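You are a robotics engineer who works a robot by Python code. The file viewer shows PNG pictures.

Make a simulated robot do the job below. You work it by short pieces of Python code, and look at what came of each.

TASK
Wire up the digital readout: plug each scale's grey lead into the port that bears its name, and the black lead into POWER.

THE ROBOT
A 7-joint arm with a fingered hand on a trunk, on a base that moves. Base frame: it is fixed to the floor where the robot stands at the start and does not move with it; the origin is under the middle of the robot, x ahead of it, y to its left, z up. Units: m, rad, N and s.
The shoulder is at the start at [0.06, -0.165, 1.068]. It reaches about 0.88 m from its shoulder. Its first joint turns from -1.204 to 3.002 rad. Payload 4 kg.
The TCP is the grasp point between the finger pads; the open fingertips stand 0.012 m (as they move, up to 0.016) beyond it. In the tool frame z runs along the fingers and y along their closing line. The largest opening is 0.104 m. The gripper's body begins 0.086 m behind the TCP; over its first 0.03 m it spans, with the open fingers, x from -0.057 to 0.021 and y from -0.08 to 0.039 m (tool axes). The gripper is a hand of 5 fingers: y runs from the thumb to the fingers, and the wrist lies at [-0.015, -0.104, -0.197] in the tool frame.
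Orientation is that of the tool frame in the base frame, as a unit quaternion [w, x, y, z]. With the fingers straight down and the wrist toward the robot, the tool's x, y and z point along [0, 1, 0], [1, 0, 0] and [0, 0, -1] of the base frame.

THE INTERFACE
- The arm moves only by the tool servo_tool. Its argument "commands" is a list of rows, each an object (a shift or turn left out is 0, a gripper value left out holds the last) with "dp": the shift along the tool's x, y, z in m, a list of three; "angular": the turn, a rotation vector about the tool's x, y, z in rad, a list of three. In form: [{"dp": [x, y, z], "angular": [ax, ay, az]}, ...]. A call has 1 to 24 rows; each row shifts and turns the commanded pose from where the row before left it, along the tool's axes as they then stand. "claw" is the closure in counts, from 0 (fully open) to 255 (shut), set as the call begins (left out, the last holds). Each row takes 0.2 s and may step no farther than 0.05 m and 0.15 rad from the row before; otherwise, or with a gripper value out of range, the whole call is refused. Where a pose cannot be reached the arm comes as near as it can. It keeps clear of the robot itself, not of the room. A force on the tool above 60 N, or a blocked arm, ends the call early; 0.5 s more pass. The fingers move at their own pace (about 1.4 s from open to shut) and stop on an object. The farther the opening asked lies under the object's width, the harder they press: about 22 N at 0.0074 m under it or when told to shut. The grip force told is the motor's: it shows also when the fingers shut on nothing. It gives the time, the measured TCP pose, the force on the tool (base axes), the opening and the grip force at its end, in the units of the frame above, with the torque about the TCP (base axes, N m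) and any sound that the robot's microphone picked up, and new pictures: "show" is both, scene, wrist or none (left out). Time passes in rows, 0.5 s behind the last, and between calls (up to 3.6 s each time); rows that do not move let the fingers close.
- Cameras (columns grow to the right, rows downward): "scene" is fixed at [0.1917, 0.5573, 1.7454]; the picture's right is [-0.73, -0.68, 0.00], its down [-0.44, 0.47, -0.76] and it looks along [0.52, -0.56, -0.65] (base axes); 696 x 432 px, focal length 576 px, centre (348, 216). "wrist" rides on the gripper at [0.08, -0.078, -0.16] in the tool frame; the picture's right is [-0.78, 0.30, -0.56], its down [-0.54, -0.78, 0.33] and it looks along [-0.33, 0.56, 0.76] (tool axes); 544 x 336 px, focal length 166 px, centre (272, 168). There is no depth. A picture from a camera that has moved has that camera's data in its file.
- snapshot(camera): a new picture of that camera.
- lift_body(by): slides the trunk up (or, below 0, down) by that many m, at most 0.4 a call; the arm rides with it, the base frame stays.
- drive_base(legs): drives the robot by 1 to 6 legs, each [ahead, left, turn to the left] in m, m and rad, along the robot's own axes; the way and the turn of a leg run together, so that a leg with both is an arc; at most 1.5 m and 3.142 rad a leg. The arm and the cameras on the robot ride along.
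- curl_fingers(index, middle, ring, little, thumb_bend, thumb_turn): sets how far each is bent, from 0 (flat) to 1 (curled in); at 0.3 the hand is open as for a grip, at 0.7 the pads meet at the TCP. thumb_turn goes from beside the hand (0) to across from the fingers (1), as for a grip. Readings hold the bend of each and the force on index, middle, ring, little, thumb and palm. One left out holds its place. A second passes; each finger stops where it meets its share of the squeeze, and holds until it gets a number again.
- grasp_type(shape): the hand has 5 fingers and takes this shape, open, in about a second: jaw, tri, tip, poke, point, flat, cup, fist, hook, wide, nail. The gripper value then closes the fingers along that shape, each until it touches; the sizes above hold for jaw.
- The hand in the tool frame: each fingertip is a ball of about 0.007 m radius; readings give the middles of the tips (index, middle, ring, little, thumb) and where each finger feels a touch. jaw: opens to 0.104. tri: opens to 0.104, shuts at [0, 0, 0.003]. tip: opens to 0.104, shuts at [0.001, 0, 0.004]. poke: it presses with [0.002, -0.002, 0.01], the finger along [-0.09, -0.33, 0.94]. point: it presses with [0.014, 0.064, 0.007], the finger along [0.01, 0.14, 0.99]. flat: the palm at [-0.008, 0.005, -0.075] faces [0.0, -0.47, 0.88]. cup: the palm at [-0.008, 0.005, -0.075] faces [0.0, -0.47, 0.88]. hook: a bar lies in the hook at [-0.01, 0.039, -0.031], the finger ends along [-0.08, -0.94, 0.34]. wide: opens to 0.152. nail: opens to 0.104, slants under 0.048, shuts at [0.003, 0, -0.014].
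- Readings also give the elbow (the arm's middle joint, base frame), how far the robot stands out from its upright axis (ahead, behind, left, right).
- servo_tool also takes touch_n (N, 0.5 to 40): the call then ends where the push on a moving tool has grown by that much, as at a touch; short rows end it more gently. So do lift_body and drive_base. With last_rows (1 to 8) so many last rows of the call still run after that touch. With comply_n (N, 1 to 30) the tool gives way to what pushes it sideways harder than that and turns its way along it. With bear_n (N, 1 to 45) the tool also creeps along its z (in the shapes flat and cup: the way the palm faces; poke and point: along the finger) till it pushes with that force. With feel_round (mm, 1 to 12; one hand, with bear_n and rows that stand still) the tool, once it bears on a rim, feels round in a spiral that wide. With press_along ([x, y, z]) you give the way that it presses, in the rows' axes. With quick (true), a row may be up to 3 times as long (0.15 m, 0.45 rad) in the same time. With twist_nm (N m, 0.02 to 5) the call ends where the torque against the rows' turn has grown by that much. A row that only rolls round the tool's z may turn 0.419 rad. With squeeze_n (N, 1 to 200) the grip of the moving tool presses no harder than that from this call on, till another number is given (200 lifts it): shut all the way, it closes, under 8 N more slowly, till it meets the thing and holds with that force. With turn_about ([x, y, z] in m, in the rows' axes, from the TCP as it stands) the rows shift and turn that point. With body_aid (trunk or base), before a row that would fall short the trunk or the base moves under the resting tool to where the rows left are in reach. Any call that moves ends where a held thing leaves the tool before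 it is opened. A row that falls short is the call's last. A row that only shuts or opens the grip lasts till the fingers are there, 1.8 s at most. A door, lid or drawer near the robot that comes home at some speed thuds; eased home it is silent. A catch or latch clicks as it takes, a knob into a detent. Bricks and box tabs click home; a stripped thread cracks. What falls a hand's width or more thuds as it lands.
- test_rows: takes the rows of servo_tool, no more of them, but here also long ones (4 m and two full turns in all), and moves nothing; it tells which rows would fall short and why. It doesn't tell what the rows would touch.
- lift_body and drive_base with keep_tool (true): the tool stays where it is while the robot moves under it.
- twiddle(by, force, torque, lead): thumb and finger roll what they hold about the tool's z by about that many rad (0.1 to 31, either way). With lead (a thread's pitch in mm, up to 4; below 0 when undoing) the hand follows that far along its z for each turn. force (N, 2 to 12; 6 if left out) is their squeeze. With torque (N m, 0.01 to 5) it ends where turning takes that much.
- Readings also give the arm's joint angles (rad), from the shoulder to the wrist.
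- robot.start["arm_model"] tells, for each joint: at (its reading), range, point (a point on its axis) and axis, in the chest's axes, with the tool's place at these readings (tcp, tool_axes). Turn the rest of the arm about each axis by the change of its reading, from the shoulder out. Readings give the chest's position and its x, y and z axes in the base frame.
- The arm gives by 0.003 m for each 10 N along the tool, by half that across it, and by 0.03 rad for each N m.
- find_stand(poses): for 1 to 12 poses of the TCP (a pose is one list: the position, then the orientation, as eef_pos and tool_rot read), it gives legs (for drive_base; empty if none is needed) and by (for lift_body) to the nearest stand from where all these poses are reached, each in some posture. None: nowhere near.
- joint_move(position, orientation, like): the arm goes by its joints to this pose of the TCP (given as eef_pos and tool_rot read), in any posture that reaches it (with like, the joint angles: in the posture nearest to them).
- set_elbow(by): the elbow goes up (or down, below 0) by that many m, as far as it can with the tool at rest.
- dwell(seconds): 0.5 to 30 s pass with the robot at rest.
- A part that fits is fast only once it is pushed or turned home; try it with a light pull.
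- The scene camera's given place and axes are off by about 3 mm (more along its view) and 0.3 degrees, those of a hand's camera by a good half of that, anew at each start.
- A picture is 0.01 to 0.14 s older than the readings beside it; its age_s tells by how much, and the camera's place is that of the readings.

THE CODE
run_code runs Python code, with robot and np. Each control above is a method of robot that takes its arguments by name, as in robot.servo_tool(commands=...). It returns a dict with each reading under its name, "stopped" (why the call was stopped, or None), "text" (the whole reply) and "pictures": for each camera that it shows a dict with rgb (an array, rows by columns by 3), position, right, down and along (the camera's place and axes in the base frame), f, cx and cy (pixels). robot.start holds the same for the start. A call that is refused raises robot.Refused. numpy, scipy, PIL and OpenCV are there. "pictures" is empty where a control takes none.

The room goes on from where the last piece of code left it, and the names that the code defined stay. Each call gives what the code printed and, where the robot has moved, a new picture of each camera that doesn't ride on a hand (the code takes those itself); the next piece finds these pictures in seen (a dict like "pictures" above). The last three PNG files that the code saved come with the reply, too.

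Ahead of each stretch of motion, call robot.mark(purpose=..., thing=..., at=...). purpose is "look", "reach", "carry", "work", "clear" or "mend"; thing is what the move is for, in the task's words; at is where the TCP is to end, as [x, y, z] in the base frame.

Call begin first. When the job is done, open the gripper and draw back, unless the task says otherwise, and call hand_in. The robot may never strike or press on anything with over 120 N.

Request:
begin()

```text
The code runs in /workdir/runs/start0.
time: 0.0
eef_pos: [0.2334, 0.2095, 1.291]
tool_rot: [-0.001, 0.707, 0.707, 0.0]
force: [0.2, 0.3, -0.1]
wrist_torque: [0.01, -0.02, 0.0]
gripper_width: 0.1036
finger_force: 0.1
shape: jaw
bend: [0.3, 0.3, 0.3, 0.3, 0.3, 0.97]
finger forces: [0.0, 0.1, 0.0, 0.1, 0.0, 0.1]
fingertips: [[0.006, 0.0574, 0.0027], [-0.0112, 0.0594, 0.004], [-0.0281, 0.0586, -0.0003], [-0.0432, 0.0577, -0.0195], [0.0004, -0.0594, 0.0028]]
joint angles: [2.667, -0.161, -1.143, 1.262, 1.927, -2.011, 1.6]
elbow: [0.2068, -0.0932, 1.3688]
trunk travel left (down, up): [-0.563, 0.347]
robot x, y, heading: [-0.0029, -0.0006, 0.004]
stands out: [0.309, 0.24, 0.24, 0.24]
chest position: [0.0017, -0.0005, 1.0672]
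chest axes: [[1.0, 0.0, -0.0011], [0.0, 1.0, 0.0001], [0.0011, -0.0001, 1.0]]
at 0 s; pictures: scene
```

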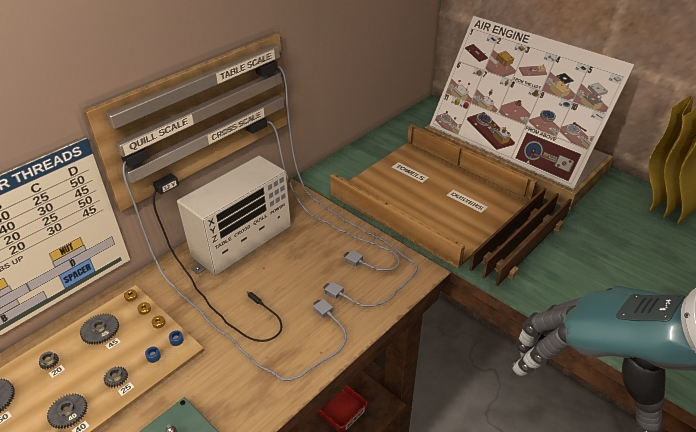

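```python
import numpy as np, cv2
from PIL import Image
print(robot.start.keys())
print(robot.start['arm_model'])
r=robot.snapshot(camera='scene')
print(r.keys())
p=r['pictures']['scene']
print({k:v for k,v in p.items() if k!='rgb'})
im=p['rgb']
S0=p
def crop(im,x0,y0,x1,y1,s,name):
    c=cv2.resize(im[y0:y1,x0:x1],None,fx=s,fy=s,interpolation=cv2.INTER_CUBIC)
    Image.fromarray(c).save(name)
crop(im,160,130,440,400,4,'a.png')
crop(im,80,20,320,220,5,'b.png')
r=robot.snapshot(camera='wrist')
w=r['pictures']['wrist']
print({k:v for k,v in w.items() if k!='rgb'})
crop(w['rgb'],0,0,544,336,2,'c.png')
```

```text
dict_keys(['stopped', 'text', 'time', 'eef_pos', 'tool_rot', 'force', 'wrist_torque', 'gripper_width', 'finger_force', 'shape', 'bend', 'finger forces', 'fingertips', 'joint angles', 'elbow', 'trunk travel left (down, up)', 'robot x, y, heading', 'stands out', 'chest position', 'chest axes', 'pictures', 'arm_model'])
{'at': [2.66669, -0.16022, -1.14249, 1.26222, 1.92632, -2.00992, 1.60029], 'range': [[-1.15192, 2.96706], [-0.40143, 2.56563], [-2.56563, 2.56563], [0.03491, 2.51327], [-2.86234, 2.86234], [-2.00713, 2.00713], [-3.00197, 3.00197]], 'point': [[0.0588, -0.0949, 0.0], [0.0588, -0.1649, 0.0], [0.1047, -0.1486, 0.0896], [0.2032, -0.0927, 0.2999], [0.1859, -0.0025, 0.3494], [0.1253, 0.1942, 0.42], [0.1585, 0.1943, 0.3761]], 'axis': [[0.0, -1.0, 0.0001], [0.8899, -0.0001, -0.4562], [0.4504, 0.1596, 0.8785], [-0.7793, -0.4099, 0.474], [-0.2784, 0.9041, 0.3241], [0.7975, 0.0296, 0.6025], [0.6028, 0.0014, -0.7979]], 'slides': [False, False, False, False, False, False, False], 'tcp': [0.23, 0.2095, 0.2229], 'tool_axes': [[-0.0008, 1.0, 0.0011], [1.0, 0.0008, 0.0012], [0.0012, 0.0011, -1.0]]}
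dict_keys(['stopped', 'text', 'taken', 'pictures'])
{'position': array([0.1917, 0.5573, 1.7454]), 'right': array([-0.7332, -0.6801,  0.    ]), 'down': array([-0.4393,  0.4736, -0.7633]), 'along': array([ 0.5191, -0.5596, -0.646 ]), 'f': 575.8, 'cx': 348.0, 'cy': 216.0, 'age_s': 0.044}
{'position': array([0.1568, 0.2895, 1.4508]), 'right': array([ 0.2975, -0.7764,  0.5557]), 'down': array([-0.7776, -0.5346, -0.3307]), 'along': array([ 0.5539, -0.3337, -0.7628]), 'f': 165.6, 'cx': 272.0, 'cy': 168.0, 'age_s': 0.042}
at 0 s; pictures: a.png, b.png, c.png
```

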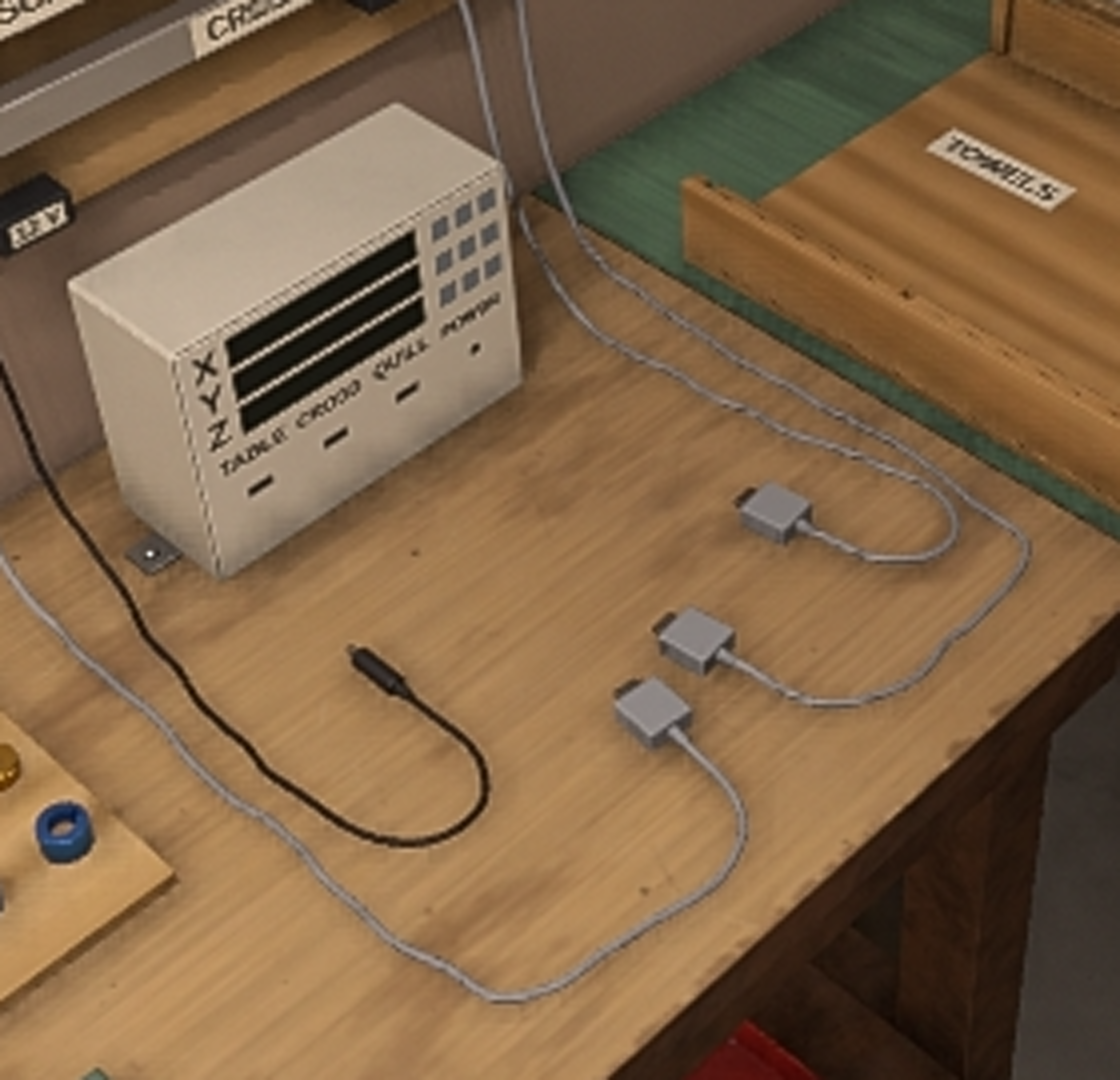

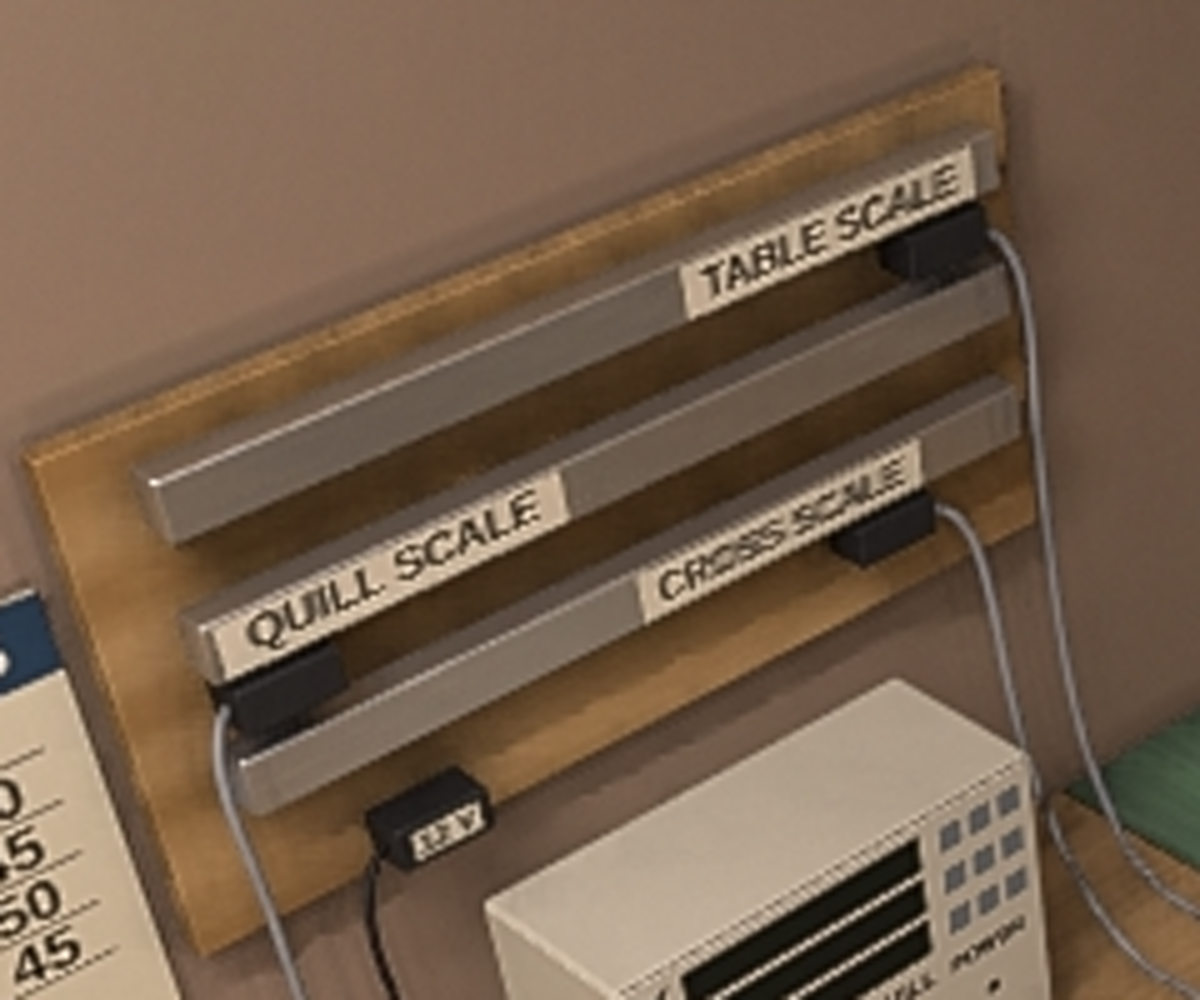

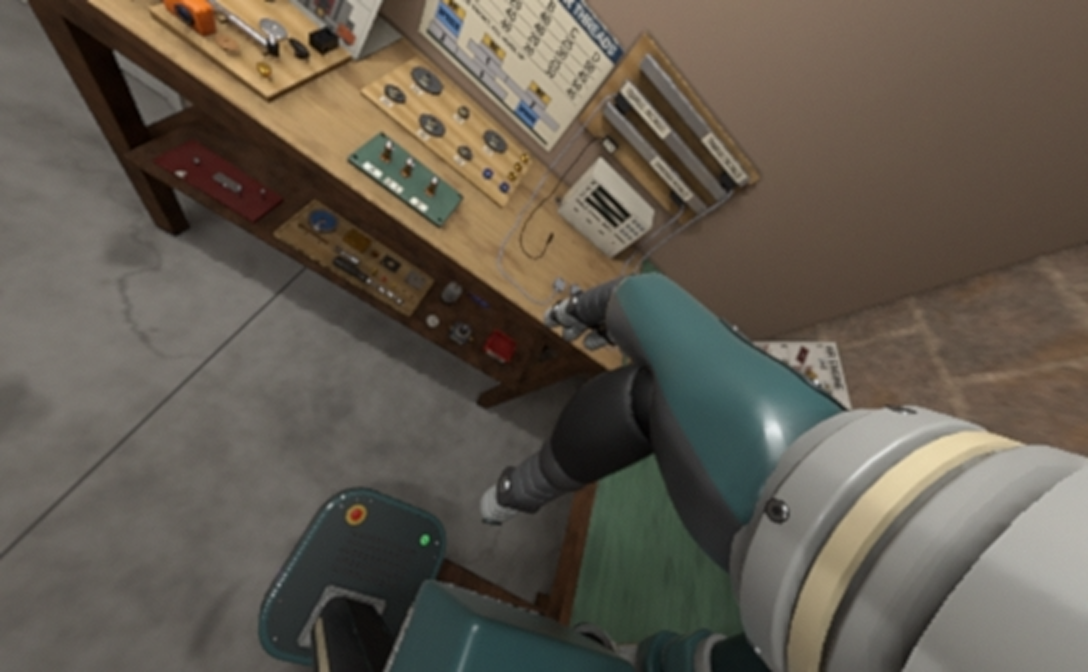

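```python
def avg(cam,n=8):
    ps=[robot.snapshot(camera=cam)['pictures'][cam] for _ in range(n)]
    p=dict(ps[0]); p['rgb']=np.mean([q['rgb'].astype(float) for q in ps],0).round().astype(np.uint8)
    print('std',np.std([q['rgb'].astype(float) for q in ps],0).mean())
    return p
S0=avg('scene'); W0=avg('wrist')
def crop(im,x0,y0,x1,y1,s,name,grid=10):
    c=cv2.resize(np.ascontiguousarray(im[y0:y1,x0:x1]),None,fx=s,fy=s,interpolation=cv2.INTER_CUBIC)
    if grid:
        for x in range((x0//grid+1)*grid,x1,grid):
            X=int((x-x0+0.5)*s); cv2.line(c,(X,0),(X,8),(255,255,0),1); cv2.putText(c,str(x),(X-12,20),0,0.4,(255,255,0),1)
        for y in range((y0//grid+1)*grid,y1,grid):
            Y=int((y-y0+0.5)*s); cv2.line(c,(0,Y),(8,Y),(255,255,0),1); cv2.putText(c,str(y),(10,Y+4),0,0.4,(255,255,0),1)
    Image.fromarray(c).save(name)
crop(S0['rgb'],300,210,430,330,9,'a.png')
crop(S0['rgb'],170,150,310,290,8,'b.png')
crop(W0['rgb'],220,50,350,180,8,'c.png')
```

```text
std 0.6986787388923019
std 4.751081209426429
at 0 s; pictures: a.png, b.png, c.png
```

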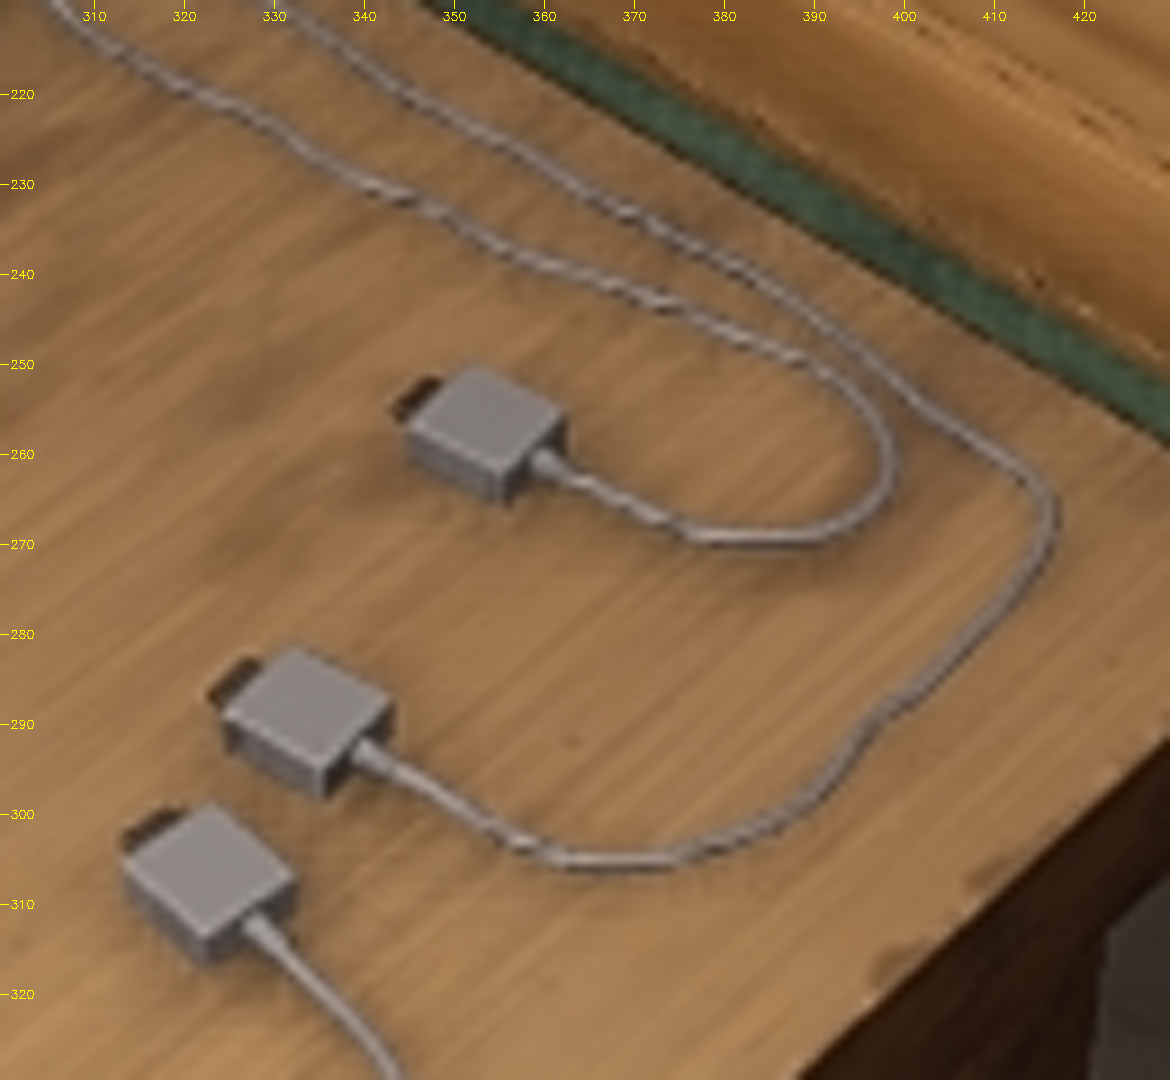

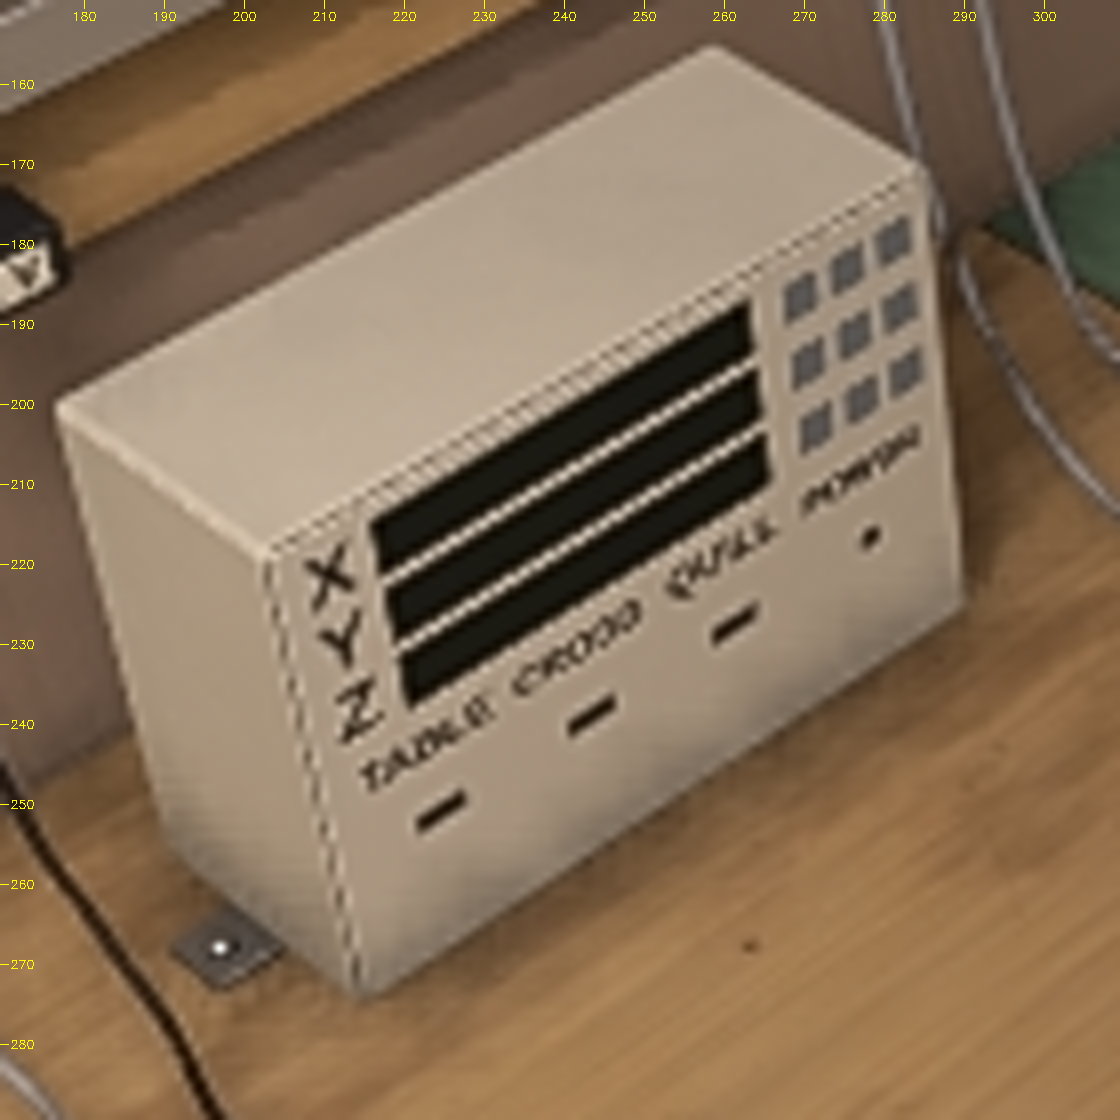

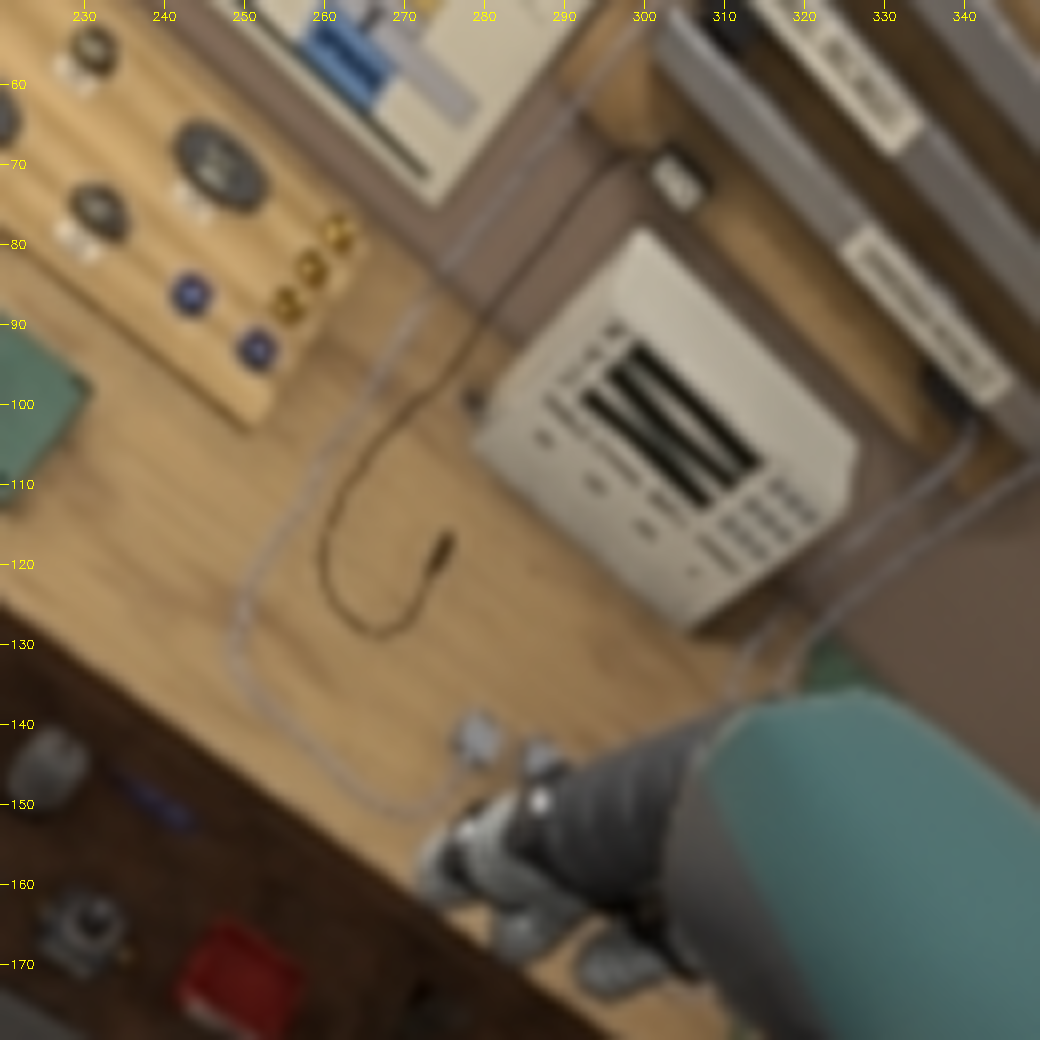

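```python
def ray(p,uv):
    d=p['along']+p['right']*(uv[0]-p['cx'])/p['f']+p['down']*(uv[1]-p['cy'])/p['f']
    return np.array(p['position']),d/np.linalg.norm(d)
def proj(p,X):
    v=np.array(X)-p['position']; z=v@p['along']
    return np.stack([p['cx']+p['f']*(v@p['right'])/z,p['cy']+p['f']*(v@p['down'])/z],-1)
def tri(*obs):
    A=np.zeros((3,3));b=np.zeros(3)
    for p,uv in obs:
        o,d=ray(p,uv);M=np.eye(3)-np.outer(d,d);A+=M;b+=M@o
    X=np.linalg.solve(A,b)
    return X,[np.round(proj(p,X)-uv,2) for p,uv in obs]
def onz(p,uv,z):
    o,d=ray(p,uv);return o+d*(z-o[2])/d[2]
def onplane(p,uv,P,n):
    o,d=ray(p,uv);return o+d*((P-o)@n)/(d@n)
np.set_printoptions(precision=4,suppress=True,linewidth=150)
sb=lambda X,Y:np.array([170+X/8,150+Y/8]); wc=lambda X,Y:np.array([220+X/8,50+Y/8]); sa=lambda X,Y:np.array([300+X/9,210+Y/9])
for n,a,b in [('table',sb(441,812),wc(545,438)),('cross',sb(591,717),wc(596,484)),('quill',sb(735,625),wc(646,530)),('pow',sb(870,538),wc(694,572)),
 ('bl',sb(362,1000),wc(474,445)),('br',sb(965,603),wc(690,630)),('tbl',sb(55,405),wc(640,228)),('tbr',sb(712,44),wc(860,442)),('screw',sb(220,947),wc(474,400)),
 ('qplug',sa(210,872),wc(478,738)),('blue1',np.array([176.5,338]),wc(257,350)),('blue2',np.array([153,354]),wc(191,295)),('black',np.array([254.5,298]),wc(441,553))]:
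    print(n,*tri((S0,a),(W0,b)))
```

```text
table [0.9634 0.1    0.9186] [array([-0.38,  1.  ]), array([ 0.39, -0.02])]
cross [0.9624 0.0514 0.9193] [array([-0.46,  1.18]), array([ 0.47, -0.02])]
quill [0.9638 0.0008 0.9177] [array([-0.54,  1.29]), array([ 0.53, -0.01])]
pow [ 0.9633 -0.0475  0.9186] [array([-0.6 ,  1.34]), array([0.56, 0.  ])]
bl [0.963  0.1329 0.876 ] [array([-0.17,  0.44]), array([ 0.16, -0.01])]
br [ 0.9638 -0.0815  0.8763] [array([-0.05,  0.08]), array([ 0.03, -0.  ])]
tbl [1.0517 0.1339 1.0247] [array([-0.55,  1.25]), array([ 0.51, -0.02])]
tbr [ 1.054  -0.0821  1.0251] [array([-0.44,  0.75]), array([0.34, 0.02])]
screw [1.0077 0.1461 0.8735] [array([-0.28,  0.77]), array([ 0.28, -0.02])]
qplug [0.7302 0.0486 0.8835] [array([-0.46,  1.78]), array([ 0.69, -0.07])]
blue1 [0.8716 0.2875 0.891 ] [array([-0.26,  1.11]), array([ 0.39, -0.06])]
blue2 [0.8727 0.3365 0.8902] [array([-0.28,  1.31]), array([ 0.46, -0.07])]
black [0.8535 0.1197 0.875 ] [array([-0.35,  1.26]), array([ 0.47, -0.05])]
at 0 s; pictures: none, as the robot has not moved
```

```python
crop(S0['rgb'],305,275,355,325,20,'a.png',5)
crop(S0['rgb'],335,240,375,275,24,'b.png',5)
crop(S0['rgb'],240,283,280,318,24,'c.png',5)
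ZT=0.873
for n,cs in [('cross',[(405,425),(482,368),(567,417),(500,475)]),('table',[(222,712),(298,647),(392,703),(322,768)]),('quill',[(122,862),(215,805),(297,878),(207,938)])]:
    P=np.array([onz(S0,sa(*c),ZT+0.015) for c in cs]);print(n,P.mean(0));print(P,[np.linalg.norm(P[i]-P[i-1]).round(4) for i in range(4)])
for c in [(0,0)]:
    for uv in [(448,272),(388,330),(300,410)]:
        print(onz(S0,uv,ZT))
```

```text
cross [ 0.7796 -0.0961  0.888 ]
[[ 0.7931 -0.0817  0.888 ]
 [ 0.7929 -0.1084  0.888 ]
 [ 0.7669 -0.1097  0.888 ]
 [ 0.7655 -0.0846  0.888 ]] [np.float64(0.0278), np.float64(0.0267), np.float64(0.0261), np.float64(0.0252)]
table [ 0.7476 -0.0015  0.888 ]
[[ 0.7607  0.0127  0.888 ]
 [ 0.762  -0.013   0.888 ]
 [ 0.7348 -0.015   0.888 ]
 [ 0.7329  0.0095  0.888 ]] [np.float64(0.028), np.float64(0.0257), np.float64(0.0273), np.float64(0.0246)]
quill [0.7302 0.0472 0.888 ]
[[0.7459 0.0585 0.888 ]
 [0.7426 0.0332 0.888 ]
 [0.715  0.036  0.888 ]
 [0.7175 0.061  0.888 ]] [np.float64(0.0285), np.float64(0.0255), np.float64(0.0277), np.float64(0.0252)]
[ 0.6145 -0.2078  0.873 ]
[ 0.6089 -0.0042  0.873 ]
[0.6092 0.2257 0.873 ]
at 0 s; pictures: a.png, b.png, c.png
```

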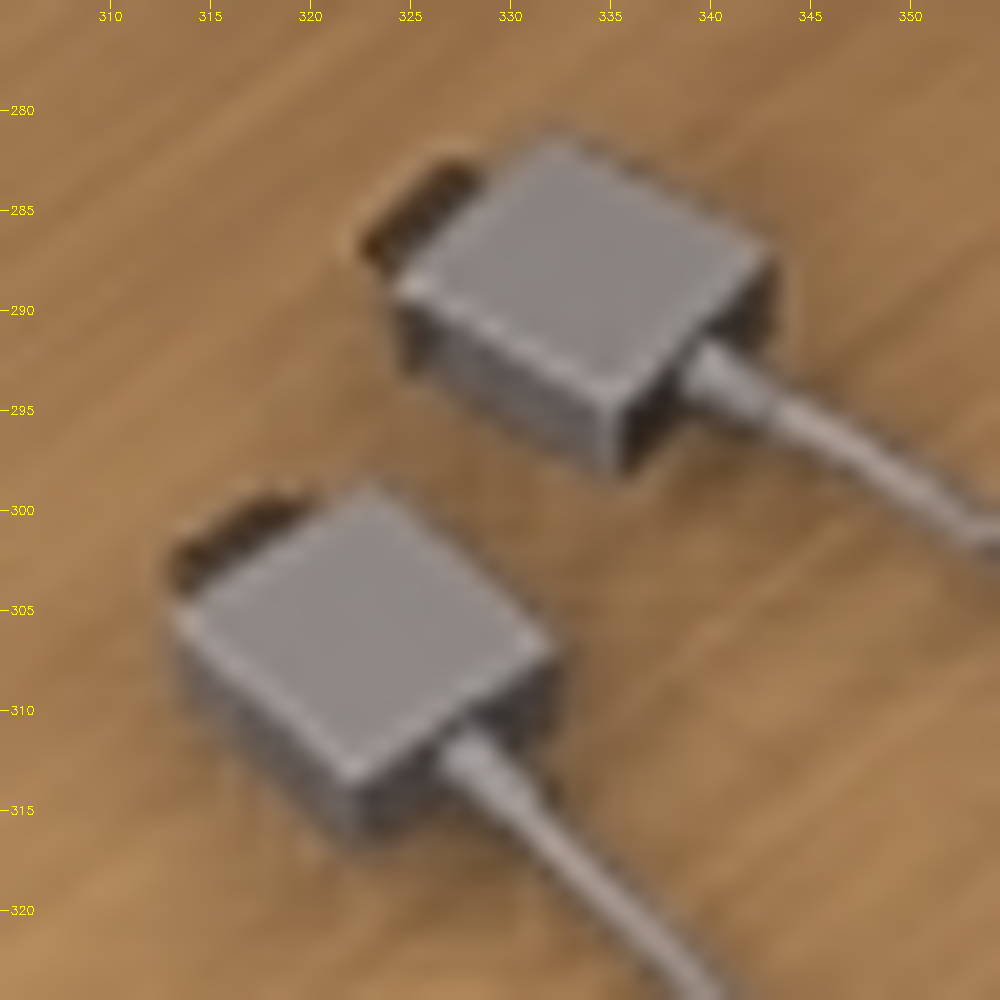

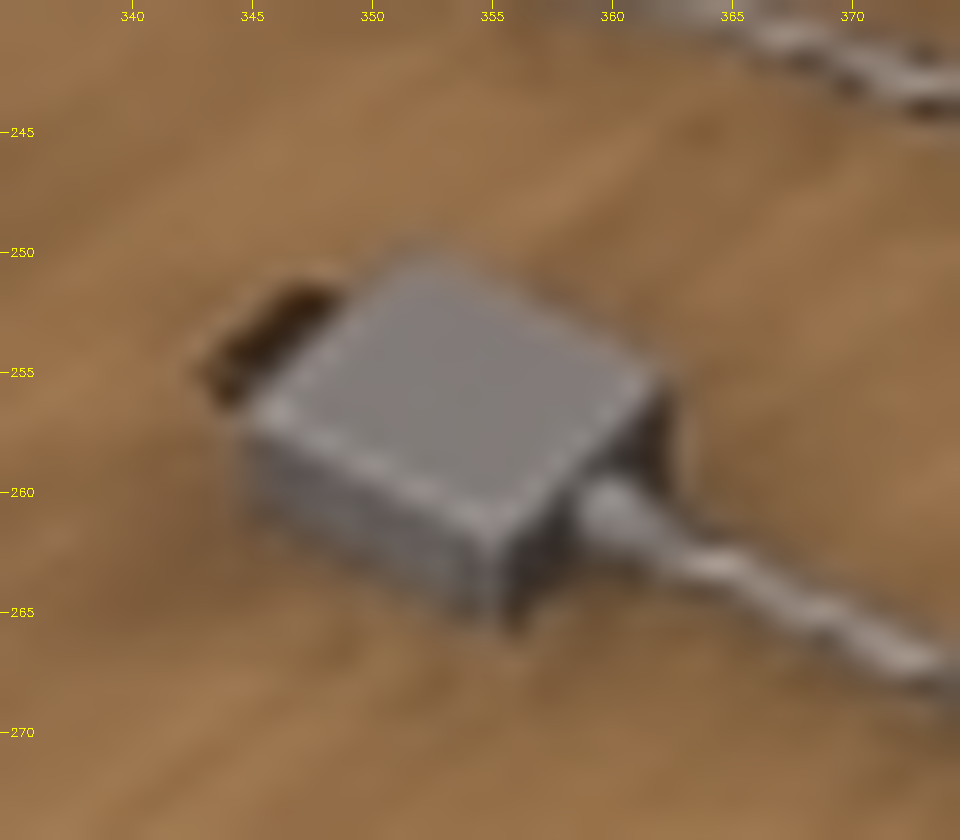

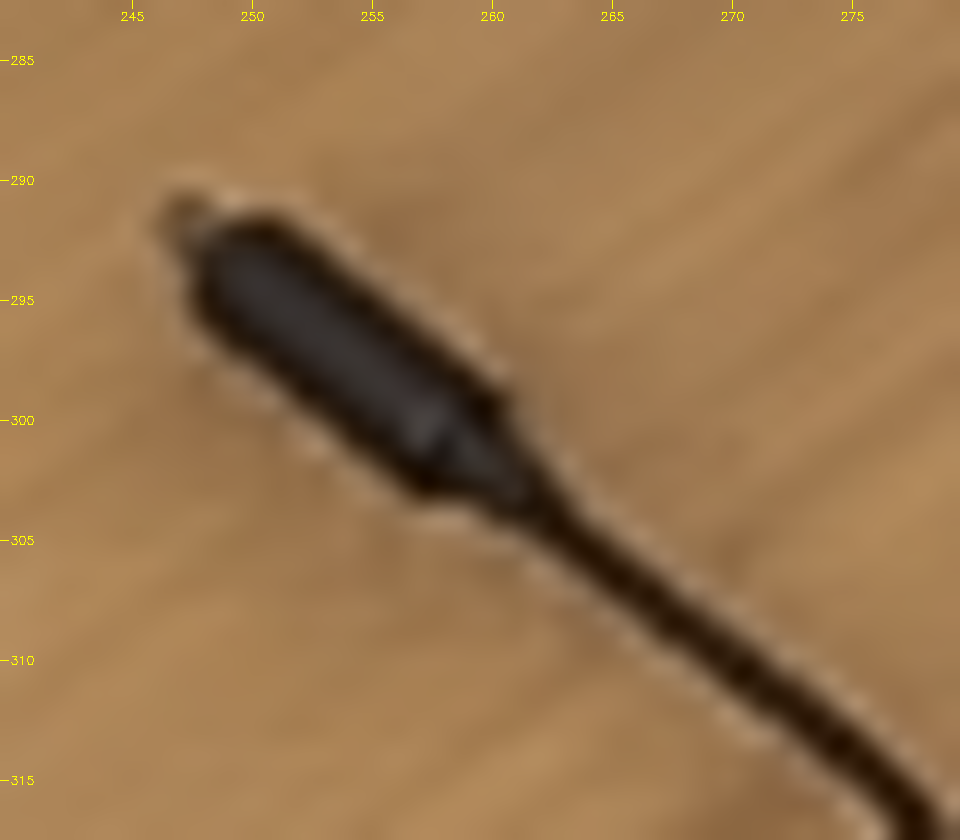

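```python
from scipy.spatial.transform import Rotation as Rot
from scipy.optimize import least_squares
def q2R(q): return Rot.from_quat([q[1],q[2],q[3],q[0]]).as_matrix()
def R2q(R):
    q=Rot.from_matrix(R).as_quat(); return [float(q[3]),float(q[0]),float(q[1]),float(q[2])]
def Rtool(th,yaw=0):
    th=np.radians(th)
    R=np.array([[np.cos(th),0,np.sin(th)],[0,-1,0],[np.sin(th),0,-np.cos(th)]]).T
    return Rot.from_euler('z',yaw,degrees=True).as_matrix()@R
print(Rtool(25),np.linalg.det(Rtool(25)))
crop(S0['rgb'],400,200,696,432,4,'a.png',20)
crop(W0['rgb'],100,130,420,336,3,'b.png',20)
for z in (0.8,0.83,0.86):
    print(z,[onz(S0,uv,z) for uv in [(460,285),(560,345),(696,428)]])
R=Rtool(25)
poses=[list(p)+R2q(R) for p in [(0.78,-0.096,0.882),(0.73,0.047,0.882),(0.85,0.12,0.882),(0.95,0.1,0.92),(0.95,-0.048,0.92),(0.73,0.0,0.98)]]
print(robot.find_stand(poses=poses)['text'])
# scales
print(tri((S0,np.array([80+640/5,20+575/5])),(W0,wc(865,225))))
print(tri((S0,np.array([80+448/5,20+830/5])),(W0,wc(675,183))))
```

```text
[[ 0.9063  0.      0.4226]
 [ 0.     -1.      0.    ]
 [ 0.4226  0.     -0.9063]] 0.9999999999999999
0.8 [array([ 0.6068, -0.2569,  0.8   ]), array([ 0.3661, -0.2572,  0.8   ]), array([ 0.1042, -0.2547,  0.8   ])]
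0.83 [array([ 0.5937, -0.2311,  0.83  ]), array([ 0.3606, -0.2314,  0.83  ]), array([ 0.107, -0.229,  0.83 ])]
0.86 [array([ 0.5805, -0.2052,  0.86  ]), array([ 0.355 , -0.2055,  0.86  ]), array([ 0.1098, -0.2032,  0.86  ])]
legs: [[0.3, 0.15, 0.0]]
by: 0.0
(array([1.0718, 0.0259, 1.1181]), [array([-0.98,  1.83]), array([0.84, 0.  ])])
(array([1.066 , 0.1344, 1.0541]), [array([-0.58,  1.27]), array([ 0.53, -0.02])])
at 0 s; pictures: scene, a.png, b.png
```

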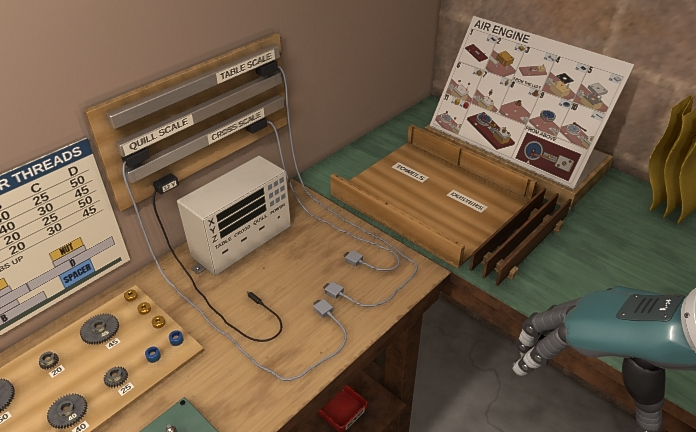

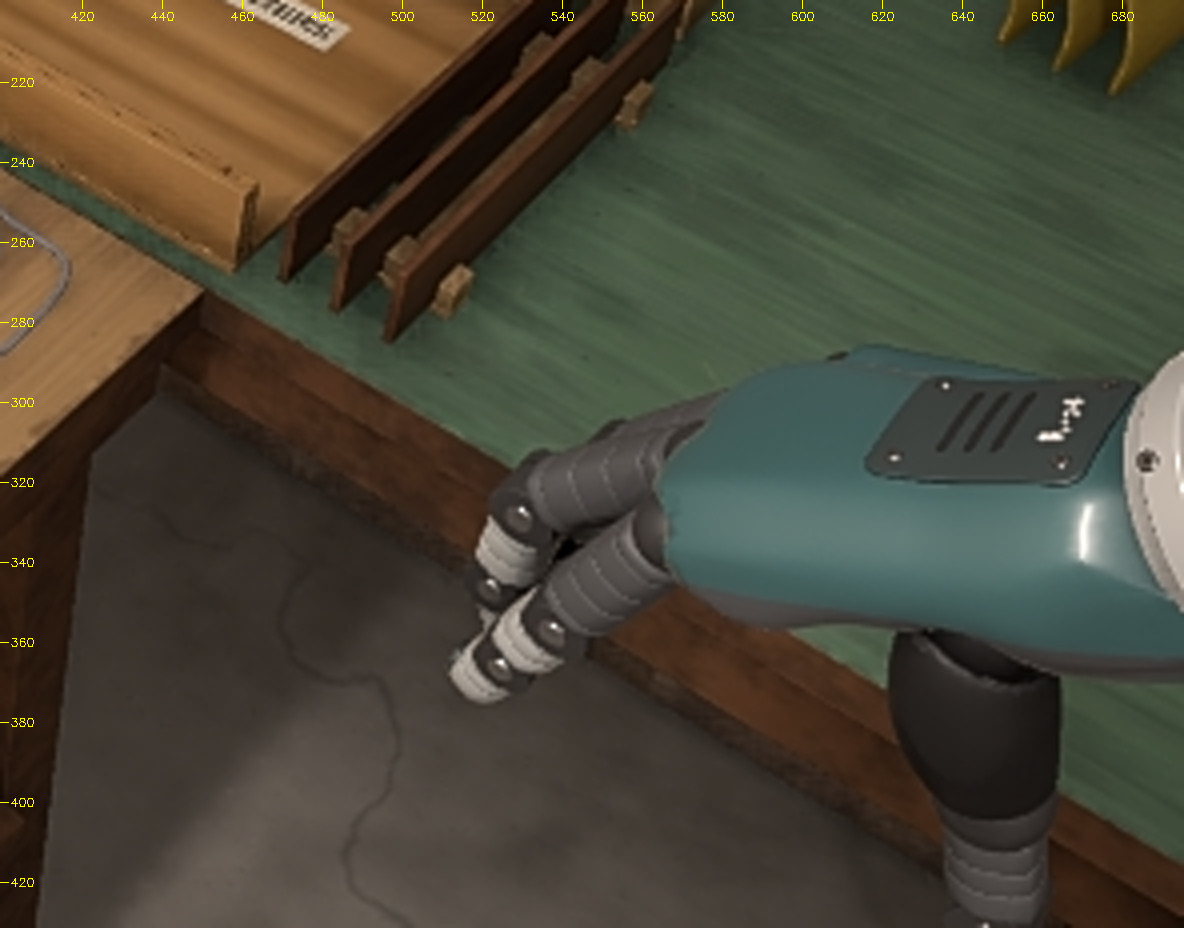

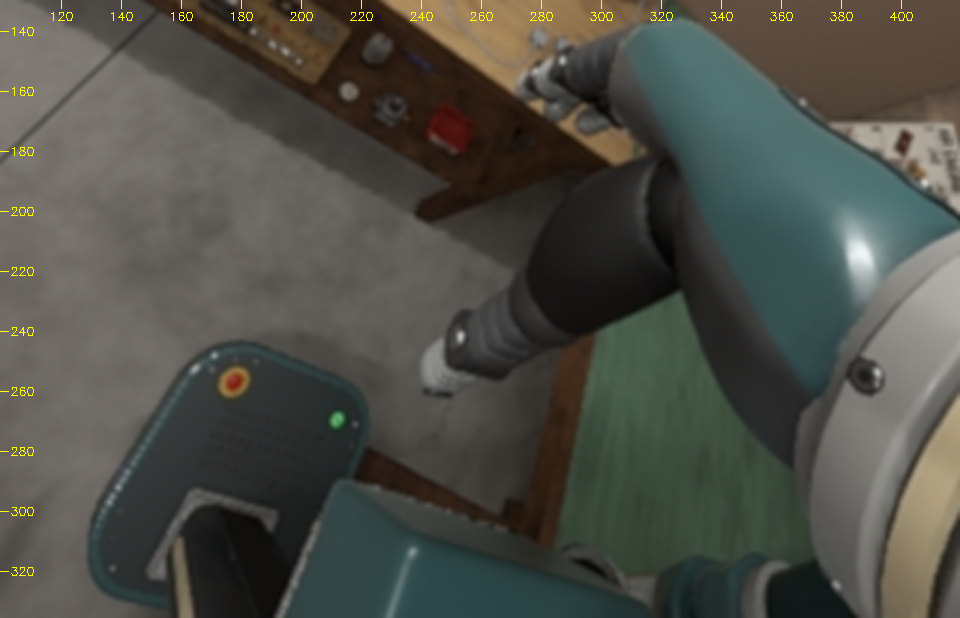

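```python
AM=robot.start['arm_model']
q0=np.array(AM['at']);PT=np.array(AM['point']);AX=np.array(AM['axis']);RG=np.array(AM['range'])
def fk(q):
    R=np.eye(3);t=np.zeros(3);pts=[]
    for i in range(7):
        pts.append(R@PT[i]+t)
        Ri=Rot.from_rotvec(AX[i]/np.linalg.norm(AX[i])*(q[i]-q0[i])).as_matrix()
        t=t+R@(PT[i]-Ri@PT[i]);R=R@Ri
    return R@np.array(AM['tcp'])+t,R@np.array(AM['tool_axes']).T,np.array(pts)
def ik(p,R,ch,seed,w=0.003):
    def f(q):
        P,Rr,_=fk(q)
        m=(q-RG.mean(1))/(RG[:,1]-RG[:,0])*2
        return np.r_[P+ch-p,0.3*Rot.from_matrix(Rr@R.T).as_rotvec(),w*m**3]
    s=least_squares(f,np.clip(seed,RG[:,0]+1e-3,RG[:,1]-1e-3),bounds=(RG[:,0],RG[:,1]))
    return s.x,np.linalg.norm(s.fun[:6]),fk(s.x)[2][3]+ch
rng=np.random.default_rng(0)
ch=np.array([0.3,0.15,1.067])
sols=[]
for k in range(25):
    q,e,el=ik(np.array([0.78,-0.096,0.96]),Rtool(25),ch,rng.uniform(RG[:,0],RG[:,1]))
    if e<2e-3 and not any(np.abs(q-s).max()<0.1 for s in sols): sols.append(q);print(q,el)
for ch in [np.array([0.3,0.15,1.067]),np.array([0.3,0.15,1.2]),np.array([0.28,0.2,1.25])]:
    print(ch)
    for s in sols[:3]:
      for p in [(0.78,-0.096,0.882),(0.73,0.047,0.882),(0.85,0.12,0.882),(0.95,0.1,0.92),(0.95,-0.048,0.92)]:
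        q,e,el=ik(np.array(p),Rtool(25),ch,s);print('  ',q.round(2),round(e,4),el.round(2))
      print()
```

```text
[ 0.7226 -0.3333  0.1119  2.2133  1.9575  2.0071 -2.4024] [0.5869 0.0942 0.8388]
[ 2.2444  0.901  -2.1242  2.2129 -1.8447  1.8141 -0.2682] [ 0.5405 -0.2709  1.1991]
[-0.6743  2.3639  0.7402  2.2133  1.3923 -1.6153  2.9194] [ 0.5273 -0.2439  1.2546]
[-0.6434  2.3897  0.7     2.213  -1.7332  1.5804 -0.2161] [ 0.5251 -0.2377  1.2638]
[ 2.154   0.9314 -2.0172  2.2131  1.2624 -1.8771  2.8537] [ 0.5448 -0.277   1.1798]
[0.3   0.15  1.067]
   [ 0.47 -0.25  0.06  2.24  2.14  1.95 -2.17] 0.0001 [0.53 0.07 0.78]
   [ 0.24 -0.4  -0.42  2.28  1.85  2.01 -1.93] 0.0209 [0.45 0.13 0.77]
   [ 0.55 -0.4  -0.36  1.76  2.07  2.01 -1.62] 0.0249 [0.54 0.12 0.81]
   [ 0.92 -0.37 -0.21  1.34  2.23  2.01 -1.54] 0.0001 [0.62 0.11 0.89]
   [ 0.87 -0.24  0.05  1.55  2.2   1.86 -1.85] 0.0 [0.62 0.07 0.87]

   [ 2.02  0.9  -2.14  2.23 -2.03  1.77 -0.15] 0.0 [ 0.56 -0.27  1.16]
   [ 2.17  0.32 -2.2   2.25 -1.6   1.64  0.32] 0.0 [ 0.64 -0.11  1.24]
   [ 2.02  0.14 -2.14  1.72 -1.63  1.66  0.02] 0.0 [ 0.67 -0.05  1.2 ]
   [ 1.95  0.15 -2.08  1.34 -1.73  1.67 -0.33] 0.0 [ 0.68 -0.05  1.18]
   [ 1.95  0.53 -2.05  1.55 -1.93  1.63 -0.46] 0.0 [ 0.64 -0.17  1.17]

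   [-1.08  2.25  0.96  2.23  1.13 -1.75  3.  ] 0.0003 [ 0.56 -0.27  1.16]
   [-1.15  2.53  1.2   2.16  1.41 -1.83  3.  ] 0.0768 [ 0.63 -0.19  1.18]
   [-1.15  2.57  1.17  2.    1.31 -1.65  3.  ] 0.1005 [ 0.63 -0.18  1.18]
   [-1.15  2.57  1.17  1.79  1.25 -1.58  2.82] 0.1089 [ 0.63 -0.18  1.18]
   [-1.15  2.57  1.05  1.61  1.22 -1.59  2.69] 0.0147 [ 0.63 -0.19  1.18]

[0.3  0.15 1.2 ]
   [ 0.13 -0.13  0.    2.13  2.37  1.73 -1.77] 0.0 [0.42 0.03 0.87]
   [ 0.   -0.26 -0.42  2.14  2.07  1.88 -1.55] 0.0001 [0.38 0.08 0.87]
   [ 0.39 -0.31 -0.43  1.62  2.21  1.91 -1.33] 0.0001 [0.5  0.1  0.91]
   [ 0.7  -0.29 -0.3   1.29  2.33  1.84 -1.32] 0.0 [0.58 0.09 0.97]
   [ 0.62 -0.17 -0.02  1.5   2.32  1.68 -1.62] 0.0 [0.57 0.04 0.94]

   [ 1.61  0.87 -2.12  2.13 -2.35  1.7  -0.02] 0.0 [ 0.59 -0.26  1.2 ]
   [ 1.78  0.27 -2.3   2.14 -1.93  1.65  0.49] 0.0 [ 0.69 -0.09  1.26]
   [ 1.68  0.12 -2.16  1.62 -1.9   1.64  0.13] 0.0 [ 0.7  -0.04  1.23]
   [ 1.66  0.14 -2.06  1.29 -1.96  1.61 -0.22] 0.0 [ 0.7  -0.04  1.22]
   [ 1.66  0.52 -2.03  1.5  -2.14  1.54 -0.33] 0.0 [ 0.66 -0.17  1.22]

   [-1.15  2.32  0.67  2.1   1.02 -1.41  3.  ] 0.052 [ 0.59 -0.25  1.28]
   [-1.15  2.57  0.84  2.11  1.32 -1.44  3.  ] 0.1203 [ 0.63 -0.19  1.31]
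   [-1.15  2.57  0.89  1.99  1.26 -1.33  3.  ] 0.1489 [ 0.63 -0.19  1.31]
   [-1.15  2.57  0.9   1.86  1.19 -1.29  2.97] 0.1455 [ 0.63 -0.19  1.31]
   [-1.15  2.57  0.73  1.72  1.17 -1.25  2.91] 0.0602 [ 0.63 -0.19  1.31]

[0.28 0.2  1.25]
   [ 0.11 -0.06  0.12  1.98  2.49  1.55 -1.73] 0.0 [0.4  0.05 0.91]
   [-0.02 -0.15 -0.28  2.07  2.24  1.74 -1.49] 0.0 [0.35 0.09 0.91]
   [ 0.35 -0.22 -0.34  1.57  2.29  1.76 -1.3 ] 0.0 [0.47 0.12 0.95]
   [ 0.67 -0.22 -0.21  1.22  2.36  1.68 -1.31] 0.0 [0.56 0.12 1.  ]
   [ 0.62 -0.12  0.09  1.36  2.36  1.5  -1.6 ] 0.0 [0.55 0.07 0.99]

   [ 1.38  0.98 -1.97  1.98 -2.53  1.59 -0.18] 0.0 [ 0.54 -0.24  1.2 ]
   [ 1.59  0.47 -2.28  2.07 -2.19  1.68  0.35] 0.0 [ 0.65 -0.11  1.24]
   [ 1.54  0.25 -2.14  1.57 -2.09  1.6   0.06] 0.0 [ 0.67 -0.03  1.23]
   [ 1.53  0.23 -2.03  1.22 -2.1   1.53 -0.28] 0.0 [ 0.67 -0.02  1.23]
   [ 1.51  0.58 -1.97  1.36 -2.26  1.44 -0.42] 0.0 [ 0.63 -0.13  1.23]

   [-1.15  2.35  0.49  1.97  0.97 -1.19  3.  ] 0.0549 [ 0.57 -0.2   1.33]
   [-1.15  2.57  0.65  2.04  1.25 -1.27  3.  ] 0.1157 [ 0.61 -0.14  1.35]
   [-1.15  2.57  0.73  1.94  1.21 -1.19  3.  ] 0.1463 [ 0.61 -0.14  1.36]
   [-1.15  2.57  0.75  1.8   1.16 -1.16  2.97] 0.1454 [ 0.61 -0.14  1.36]
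   [-1.15  2.57  0.56  1.65  1.15 -1.05  2.91] 0.0739 [ 0.61 -0.14  1.35]
at 0 s; pictures: none, as the robot has not moved
```

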